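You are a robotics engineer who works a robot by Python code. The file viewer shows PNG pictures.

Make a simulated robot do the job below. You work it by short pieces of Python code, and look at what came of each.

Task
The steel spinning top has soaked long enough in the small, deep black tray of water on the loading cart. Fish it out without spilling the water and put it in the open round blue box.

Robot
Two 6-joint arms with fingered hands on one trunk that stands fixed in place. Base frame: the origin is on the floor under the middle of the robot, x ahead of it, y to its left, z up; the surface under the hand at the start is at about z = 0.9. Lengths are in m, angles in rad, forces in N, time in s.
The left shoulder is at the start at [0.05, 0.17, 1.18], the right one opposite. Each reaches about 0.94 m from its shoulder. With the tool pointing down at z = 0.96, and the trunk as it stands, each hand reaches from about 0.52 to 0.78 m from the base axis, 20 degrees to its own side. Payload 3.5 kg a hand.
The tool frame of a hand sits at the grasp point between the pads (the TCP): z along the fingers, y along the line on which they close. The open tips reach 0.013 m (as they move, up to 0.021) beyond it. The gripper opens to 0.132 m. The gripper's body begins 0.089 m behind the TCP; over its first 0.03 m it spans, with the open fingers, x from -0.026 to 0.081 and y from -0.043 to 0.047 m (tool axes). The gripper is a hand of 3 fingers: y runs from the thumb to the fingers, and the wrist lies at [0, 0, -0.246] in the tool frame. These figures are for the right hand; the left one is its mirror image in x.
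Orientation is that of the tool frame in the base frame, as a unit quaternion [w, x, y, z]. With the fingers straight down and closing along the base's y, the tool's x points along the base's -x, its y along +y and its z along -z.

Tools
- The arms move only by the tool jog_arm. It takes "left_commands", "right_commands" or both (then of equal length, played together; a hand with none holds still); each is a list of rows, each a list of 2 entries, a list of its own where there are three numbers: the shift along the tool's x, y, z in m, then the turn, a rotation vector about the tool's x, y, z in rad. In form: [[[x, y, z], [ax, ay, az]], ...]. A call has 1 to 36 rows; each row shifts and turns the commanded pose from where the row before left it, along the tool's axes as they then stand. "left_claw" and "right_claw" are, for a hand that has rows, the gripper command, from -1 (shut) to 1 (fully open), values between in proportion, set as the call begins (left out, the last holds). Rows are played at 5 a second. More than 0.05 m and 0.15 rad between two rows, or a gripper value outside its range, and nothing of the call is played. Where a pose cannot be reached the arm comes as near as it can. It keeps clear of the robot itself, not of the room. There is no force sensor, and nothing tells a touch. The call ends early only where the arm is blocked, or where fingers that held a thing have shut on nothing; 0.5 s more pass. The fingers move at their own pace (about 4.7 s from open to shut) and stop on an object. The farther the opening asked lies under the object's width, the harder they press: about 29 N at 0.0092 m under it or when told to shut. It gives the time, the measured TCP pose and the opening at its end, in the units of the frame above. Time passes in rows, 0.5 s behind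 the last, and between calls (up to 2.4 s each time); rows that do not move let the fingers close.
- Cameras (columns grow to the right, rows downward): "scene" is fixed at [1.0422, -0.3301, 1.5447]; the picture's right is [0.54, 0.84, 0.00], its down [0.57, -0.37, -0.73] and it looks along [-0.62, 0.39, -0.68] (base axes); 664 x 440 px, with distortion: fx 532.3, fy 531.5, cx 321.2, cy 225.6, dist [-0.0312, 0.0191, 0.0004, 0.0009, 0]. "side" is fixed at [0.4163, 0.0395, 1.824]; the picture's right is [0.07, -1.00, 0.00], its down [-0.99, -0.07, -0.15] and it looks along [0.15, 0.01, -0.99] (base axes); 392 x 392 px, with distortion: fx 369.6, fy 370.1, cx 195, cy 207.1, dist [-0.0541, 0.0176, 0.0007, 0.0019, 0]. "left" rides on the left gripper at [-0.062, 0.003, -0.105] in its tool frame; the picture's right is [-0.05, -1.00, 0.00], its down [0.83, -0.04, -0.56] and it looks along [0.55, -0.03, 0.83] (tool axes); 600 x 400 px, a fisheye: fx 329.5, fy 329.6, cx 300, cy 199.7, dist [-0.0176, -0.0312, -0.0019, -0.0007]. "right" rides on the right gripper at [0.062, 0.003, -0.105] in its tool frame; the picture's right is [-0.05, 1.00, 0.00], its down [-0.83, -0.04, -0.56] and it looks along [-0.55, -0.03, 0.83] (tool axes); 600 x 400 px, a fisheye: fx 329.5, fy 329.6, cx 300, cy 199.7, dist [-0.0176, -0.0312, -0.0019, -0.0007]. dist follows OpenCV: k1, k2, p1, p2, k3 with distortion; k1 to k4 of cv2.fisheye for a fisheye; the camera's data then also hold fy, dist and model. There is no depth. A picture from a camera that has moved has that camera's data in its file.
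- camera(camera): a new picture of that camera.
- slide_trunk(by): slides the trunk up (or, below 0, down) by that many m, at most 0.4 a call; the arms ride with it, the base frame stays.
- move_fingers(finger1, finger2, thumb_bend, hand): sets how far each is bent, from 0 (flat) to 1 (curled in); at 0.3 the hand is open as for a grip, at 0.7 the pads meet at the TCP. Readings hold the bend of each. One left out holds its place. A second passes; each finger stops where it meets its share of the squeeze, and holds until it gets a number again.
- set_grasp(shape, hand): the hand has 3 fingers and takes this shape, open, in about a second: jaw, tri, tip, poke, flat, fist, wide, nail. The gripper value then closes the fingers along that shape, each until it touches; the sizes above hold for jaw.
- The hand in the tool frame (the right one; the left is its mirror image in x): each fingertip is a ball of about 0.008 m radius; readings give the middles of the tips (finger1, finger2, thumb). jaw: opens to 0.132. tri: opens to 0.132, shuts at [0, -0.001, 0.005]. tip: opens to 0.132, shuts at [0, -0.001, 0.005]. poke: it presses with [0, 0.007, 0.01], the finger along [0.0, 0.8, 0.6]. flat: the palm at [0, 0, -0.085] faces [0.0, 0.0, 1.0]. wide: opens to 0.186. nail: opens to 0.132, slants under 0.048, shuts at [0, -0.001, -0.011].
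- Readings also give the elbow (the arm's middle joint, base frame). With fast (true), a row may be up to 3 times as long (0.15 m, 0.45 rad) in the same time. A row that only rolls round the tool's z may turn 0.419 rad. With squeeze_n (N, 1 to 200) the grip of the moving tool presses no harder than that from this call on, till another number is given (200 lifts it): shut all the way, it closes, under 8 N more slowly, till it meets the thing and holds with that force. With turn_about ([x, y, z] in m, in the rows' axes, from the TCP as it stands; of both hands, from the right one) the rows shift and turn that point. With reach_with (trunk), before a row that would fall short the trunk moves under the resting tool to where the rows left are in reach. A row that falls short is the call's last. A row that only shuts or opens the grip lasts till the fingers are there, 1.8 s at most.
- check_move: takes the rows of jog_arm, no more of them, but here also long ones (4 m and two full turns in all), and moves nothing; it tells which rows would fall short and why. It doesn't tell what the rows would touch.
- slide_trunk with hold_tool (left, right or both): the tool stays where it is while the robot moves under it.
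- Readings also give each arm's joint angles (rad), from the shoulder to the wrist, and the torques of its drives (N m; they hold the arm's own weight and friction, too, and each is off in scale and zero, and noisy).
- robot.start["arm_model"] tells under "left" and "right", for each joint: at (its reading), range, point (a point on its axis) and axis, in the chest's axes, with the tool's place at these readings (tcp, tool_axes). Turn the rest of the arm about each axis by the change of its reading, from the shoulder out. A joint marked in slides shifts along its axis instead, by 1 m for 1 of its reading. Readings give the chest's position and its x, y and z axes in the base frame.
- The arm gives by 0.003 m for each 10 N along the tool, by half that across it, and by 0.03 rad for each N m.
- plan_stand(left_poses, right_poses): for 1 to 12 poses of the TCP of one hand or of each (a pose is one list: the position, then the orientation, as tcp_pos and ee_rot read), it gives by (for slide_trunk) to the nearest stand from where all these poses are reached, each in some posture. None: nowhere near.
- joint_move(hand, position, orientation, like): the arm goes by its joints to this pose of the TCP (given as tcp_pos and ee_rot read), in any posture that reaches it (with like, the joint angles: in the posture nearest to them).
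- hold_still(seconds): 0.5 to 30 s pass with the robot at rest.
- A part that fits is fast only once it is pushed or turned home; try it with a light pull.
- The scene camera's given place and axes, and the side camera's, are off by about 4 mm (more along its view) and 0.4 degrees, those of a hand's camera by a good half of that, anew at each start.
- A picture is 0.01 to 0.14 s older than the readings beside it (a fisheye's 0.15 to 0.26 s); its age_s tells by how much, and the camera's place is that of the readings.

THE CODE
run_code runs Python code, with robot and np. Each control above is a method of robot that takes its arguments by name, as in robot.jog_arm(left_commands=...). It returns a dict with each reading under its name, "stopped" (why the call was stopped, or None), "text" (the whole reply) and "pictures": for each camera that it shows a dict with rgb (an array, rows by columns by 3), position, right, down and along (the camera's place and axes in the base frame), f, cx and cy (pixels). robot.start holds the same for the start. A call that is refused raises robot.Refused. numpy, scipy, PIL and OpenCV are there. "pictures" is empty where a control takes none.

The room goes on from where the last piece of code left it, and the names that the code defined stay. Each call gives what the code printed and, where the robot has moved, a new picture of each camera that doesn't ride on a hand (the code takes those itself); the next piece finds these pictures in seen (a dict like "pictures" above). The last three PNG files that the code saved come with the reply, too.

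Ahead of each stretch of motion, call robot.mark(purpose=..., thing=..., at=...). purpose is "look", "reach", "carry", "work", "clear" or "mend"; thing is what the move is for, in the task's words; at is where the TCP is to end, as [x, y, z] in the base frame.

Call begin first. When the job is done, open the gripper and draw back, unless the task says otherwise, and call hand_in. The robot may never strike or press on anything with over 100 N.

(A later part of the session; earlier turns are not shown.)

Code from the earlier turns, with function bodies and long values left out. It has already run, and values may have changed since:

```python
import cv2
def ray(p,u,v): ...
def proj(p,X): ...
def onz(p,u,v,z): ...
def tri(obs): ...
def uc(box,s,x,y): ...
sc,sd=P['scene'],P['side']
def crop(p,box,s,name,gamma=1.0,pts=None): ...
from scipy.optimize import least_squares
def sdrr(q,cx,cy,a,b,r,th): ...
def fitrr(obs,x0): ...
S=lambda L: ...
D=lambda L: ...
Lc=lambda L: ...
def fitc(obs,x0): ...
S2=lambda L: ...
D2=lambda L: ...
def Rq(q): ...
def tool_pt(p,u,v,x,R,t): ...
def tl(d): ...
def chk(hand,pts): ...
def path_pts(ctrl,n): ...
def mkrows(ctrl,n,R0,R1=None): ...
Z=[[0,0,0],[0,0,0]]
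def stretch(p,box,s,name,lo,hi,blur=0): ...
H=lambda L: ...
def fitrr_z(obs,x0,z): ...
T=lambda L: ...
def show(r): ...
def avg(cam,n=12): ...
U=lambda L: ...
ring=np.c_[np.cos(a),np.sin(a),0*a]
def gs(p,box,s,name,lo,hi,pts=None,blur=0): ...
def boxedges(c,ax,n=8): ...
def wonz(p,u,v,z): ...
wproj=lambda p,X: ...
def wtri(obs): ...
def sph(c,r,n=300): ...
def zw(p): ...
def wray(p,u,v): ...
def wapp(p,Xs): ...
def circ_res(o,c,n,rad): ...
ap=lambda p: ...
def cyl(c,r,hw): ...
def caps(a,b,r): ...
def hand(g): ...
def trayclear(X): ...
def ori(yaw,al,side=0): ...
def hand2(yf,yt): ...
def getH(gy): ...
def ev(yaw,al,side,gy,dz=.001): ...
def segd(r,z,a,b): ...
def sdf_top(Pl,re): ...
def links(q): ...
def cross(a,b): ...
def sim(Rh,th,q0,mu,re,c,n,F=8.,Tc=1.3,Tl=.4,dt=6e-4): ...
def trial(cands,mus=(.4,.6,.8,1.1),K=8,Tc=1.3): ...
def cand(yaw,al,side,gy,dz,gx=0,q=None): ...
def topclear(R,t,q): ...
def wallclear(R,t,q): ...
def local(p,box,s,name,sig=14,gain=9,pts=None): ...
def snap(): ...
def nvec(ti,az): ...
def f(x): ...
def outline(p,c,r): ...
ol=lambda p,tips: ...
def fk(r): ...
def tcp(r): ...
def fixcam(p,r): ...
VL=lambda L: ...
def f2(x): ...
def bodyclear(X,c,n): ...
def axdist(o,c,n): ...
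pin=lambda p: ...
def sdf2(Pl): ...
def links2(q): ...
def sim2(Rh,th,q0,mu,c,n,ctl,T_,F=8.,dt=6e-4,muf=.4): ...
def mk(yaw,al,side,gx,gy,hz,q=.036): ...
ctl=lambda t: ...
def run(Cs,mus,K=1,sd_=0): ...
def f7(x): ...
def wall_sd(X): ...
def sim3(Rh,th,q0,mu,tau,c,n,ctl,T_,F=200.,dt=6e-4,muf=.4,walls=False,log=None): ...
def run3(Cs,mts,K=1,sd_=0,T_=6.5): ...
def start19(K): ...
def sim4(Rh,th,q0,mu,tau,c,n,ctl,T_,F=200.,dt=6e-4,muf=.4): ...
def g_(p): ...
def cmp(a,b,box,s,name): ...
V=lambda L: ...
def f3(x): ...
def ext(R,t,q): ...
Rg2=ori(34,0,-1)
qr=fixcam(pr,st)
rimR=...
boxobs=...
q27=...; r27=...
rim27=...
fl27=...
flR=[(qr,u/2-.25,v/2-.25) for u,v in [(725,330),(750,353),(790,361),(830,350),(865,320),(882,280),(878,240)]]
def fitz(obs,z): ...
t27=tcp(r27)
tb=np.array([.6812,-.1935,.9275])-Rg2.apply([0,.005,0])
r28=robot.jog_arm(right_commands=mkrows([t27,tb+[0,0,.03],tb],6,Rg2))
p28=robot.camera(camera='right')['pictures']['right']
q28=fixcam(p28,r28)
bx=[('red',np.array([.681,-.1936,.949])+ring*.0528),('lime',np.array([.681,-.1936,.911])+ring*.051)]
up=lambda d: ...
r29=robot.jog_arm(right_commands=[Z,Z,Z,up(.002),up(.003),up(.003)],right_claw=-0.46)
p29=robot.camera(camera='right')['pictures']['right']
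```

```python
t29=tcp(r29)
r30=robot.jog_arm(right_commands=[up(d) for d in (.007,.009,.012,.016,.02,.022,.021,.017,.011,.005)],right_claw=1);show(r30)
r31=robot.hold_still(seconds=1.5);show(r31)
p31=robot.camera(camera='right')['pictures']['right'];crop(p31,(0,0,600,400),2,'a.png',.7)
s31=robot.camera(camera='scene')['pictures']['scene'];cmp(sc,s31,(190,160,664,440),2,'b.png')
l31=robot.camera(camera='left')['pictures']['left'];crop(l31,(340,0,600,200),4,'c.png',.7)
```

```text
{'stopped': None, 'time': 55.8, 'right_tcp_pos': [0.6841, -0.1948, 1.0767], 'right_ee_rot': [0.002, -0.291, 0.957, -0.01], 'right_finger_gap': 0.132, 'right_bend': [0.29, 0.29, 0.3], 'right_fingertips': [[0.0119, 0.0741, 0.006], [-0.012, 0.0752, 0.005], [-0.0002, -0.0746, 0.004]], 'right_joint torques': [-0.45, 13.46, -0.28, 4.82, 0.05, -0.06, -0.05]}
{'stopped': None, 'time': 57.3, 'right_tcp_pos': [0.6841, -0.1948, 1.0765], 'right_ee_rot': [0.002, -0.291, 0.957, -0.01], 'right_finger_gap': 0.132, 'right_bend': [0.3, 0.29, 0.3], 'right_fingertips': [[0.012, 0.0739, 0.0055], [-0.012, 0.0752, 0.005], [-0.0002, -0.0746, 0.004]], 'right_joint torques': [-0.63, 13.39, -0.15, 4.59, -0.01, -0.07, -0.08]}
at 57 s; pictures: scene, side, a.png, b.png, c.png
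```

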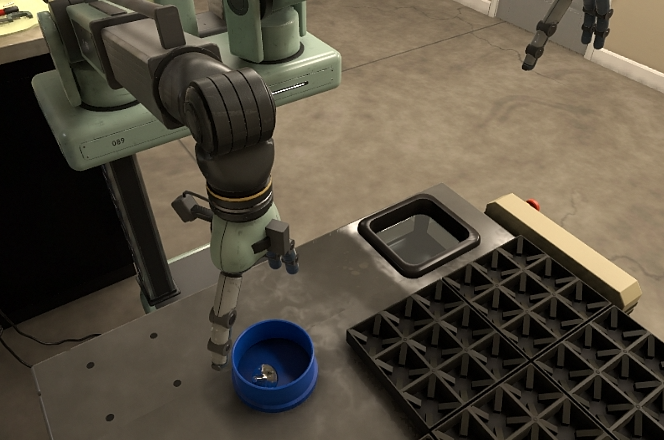

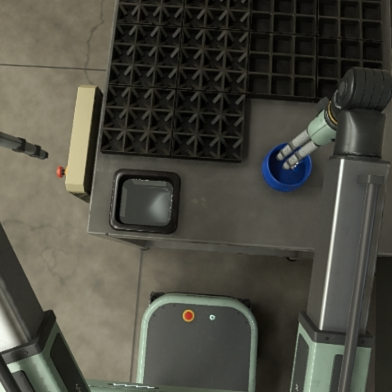

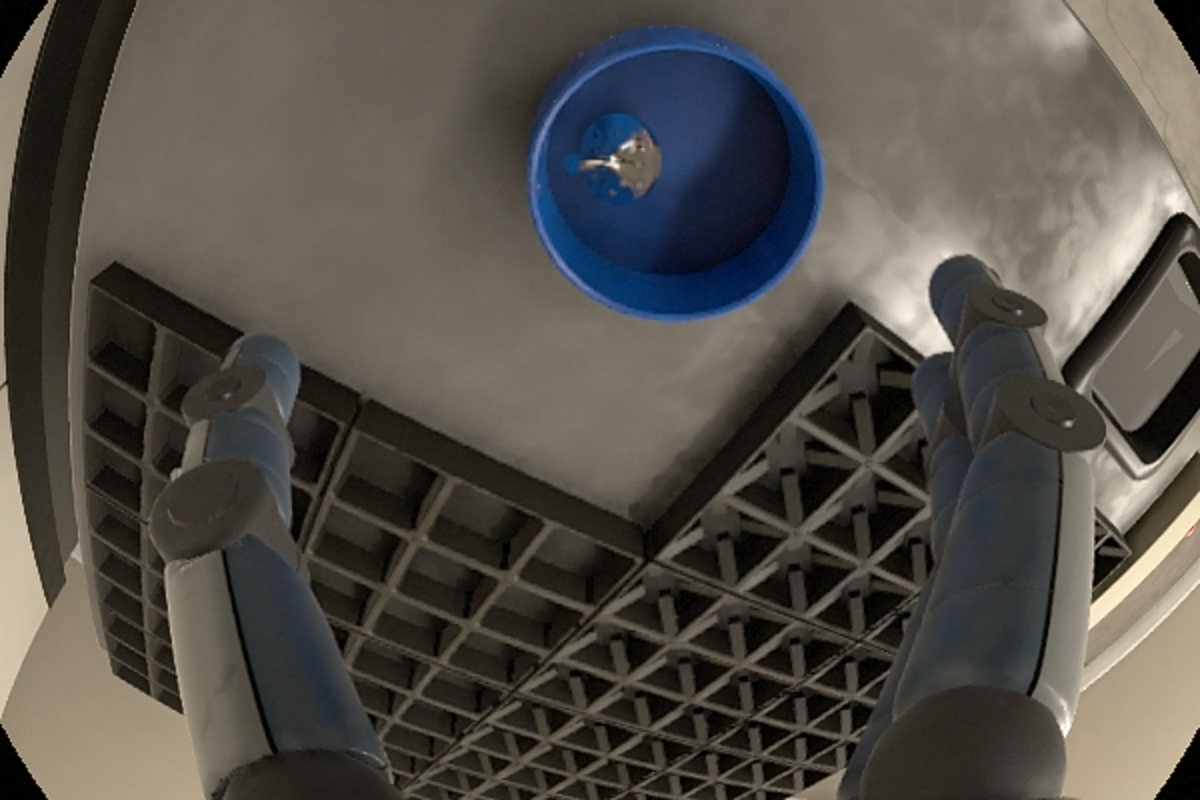

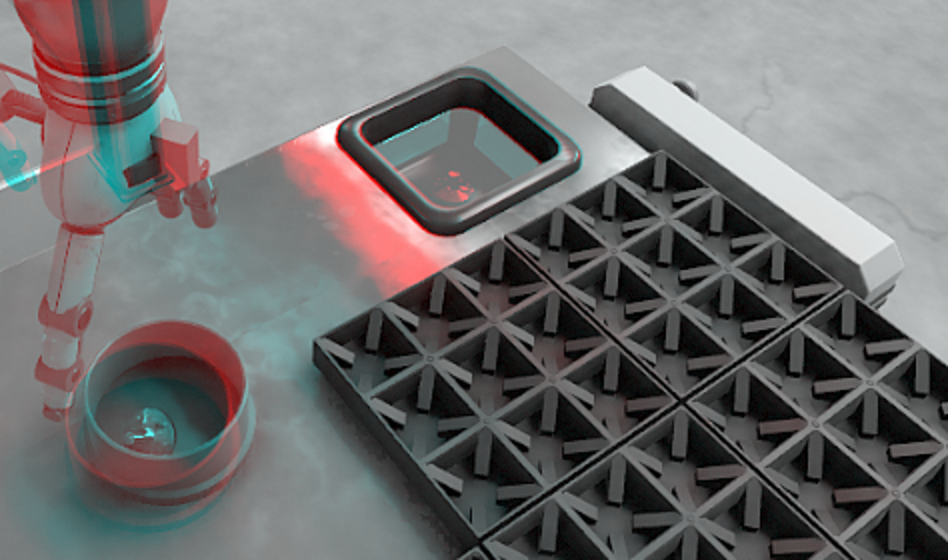

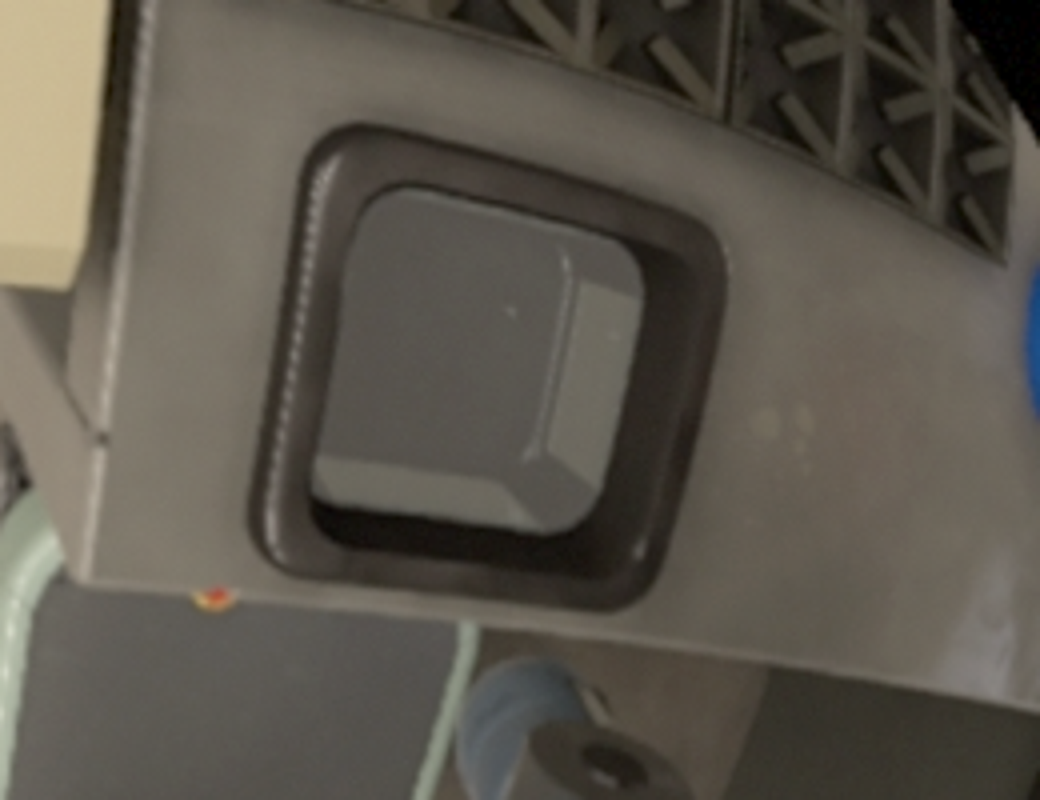

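```python
def bluec(p,box):
    a=np.asarray(p['rgb']).astype(int)[box[1]:box[3],box[0]:box[2]];mk_=((a[...,2]-a[...,0])>25).astype(np.uint8)
    n,lab,st_,_=cv2.connectedComponentsWithStats(mk_);k=1+st_[1:,4].argmax();h=cv2.convexHull(np.argwhere(lab==k)[:,::-1].astype(np.int32));M=cv2.moments(h)
    return onz(p,M['m10']/M['m00']+box[0],M['m01']/M['m00']+box[1],.925)
a0,a1=bluec(sc,(200,300,340,440)),bluec(s31,(200,300,340,440));print('box shift',(a1-a0).round(4),np.linalg.norm(a1-a0).round(4))
q31=fixcam(p31,r31)
bc=fitz([(q31,u/2,v/2) for u,v in [(670,45),(590,65),(540,140),(535,200),(580,285),(675,319),(770,285),(820,195),(795,105),(740,60)]],.951);tc_=onz(q31,310,79.5,.925)
print('box',bc,'top',tc_.round(4),'from the middle',np.linalg.norm(tc_[:2]-bc[:2]).round(4))
for p in (sc,s31): print(g_(p)[212:228,404].round())
```

```text
box shift [-0.0101  0.0183  0.    ] 0.0209
box [ 0.6697 -0.1735  0.0525] top [ 0.6766 -0.1937  0.925 ] from the middle 0.0213
[13. 13. 14. 12. 13.  9.  9.  9. 57. 72. 67. 67. 67. 66. 67. 66.]
[ 12.  10.  12.  12.  10.  10.   4.   7.  92. 106.  82.  86.  87.  87.
  86.  87.]
at 57 s; pictures: none, as the robot has not moved
```

Request:
hand_in()

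```text
Handed in.
```

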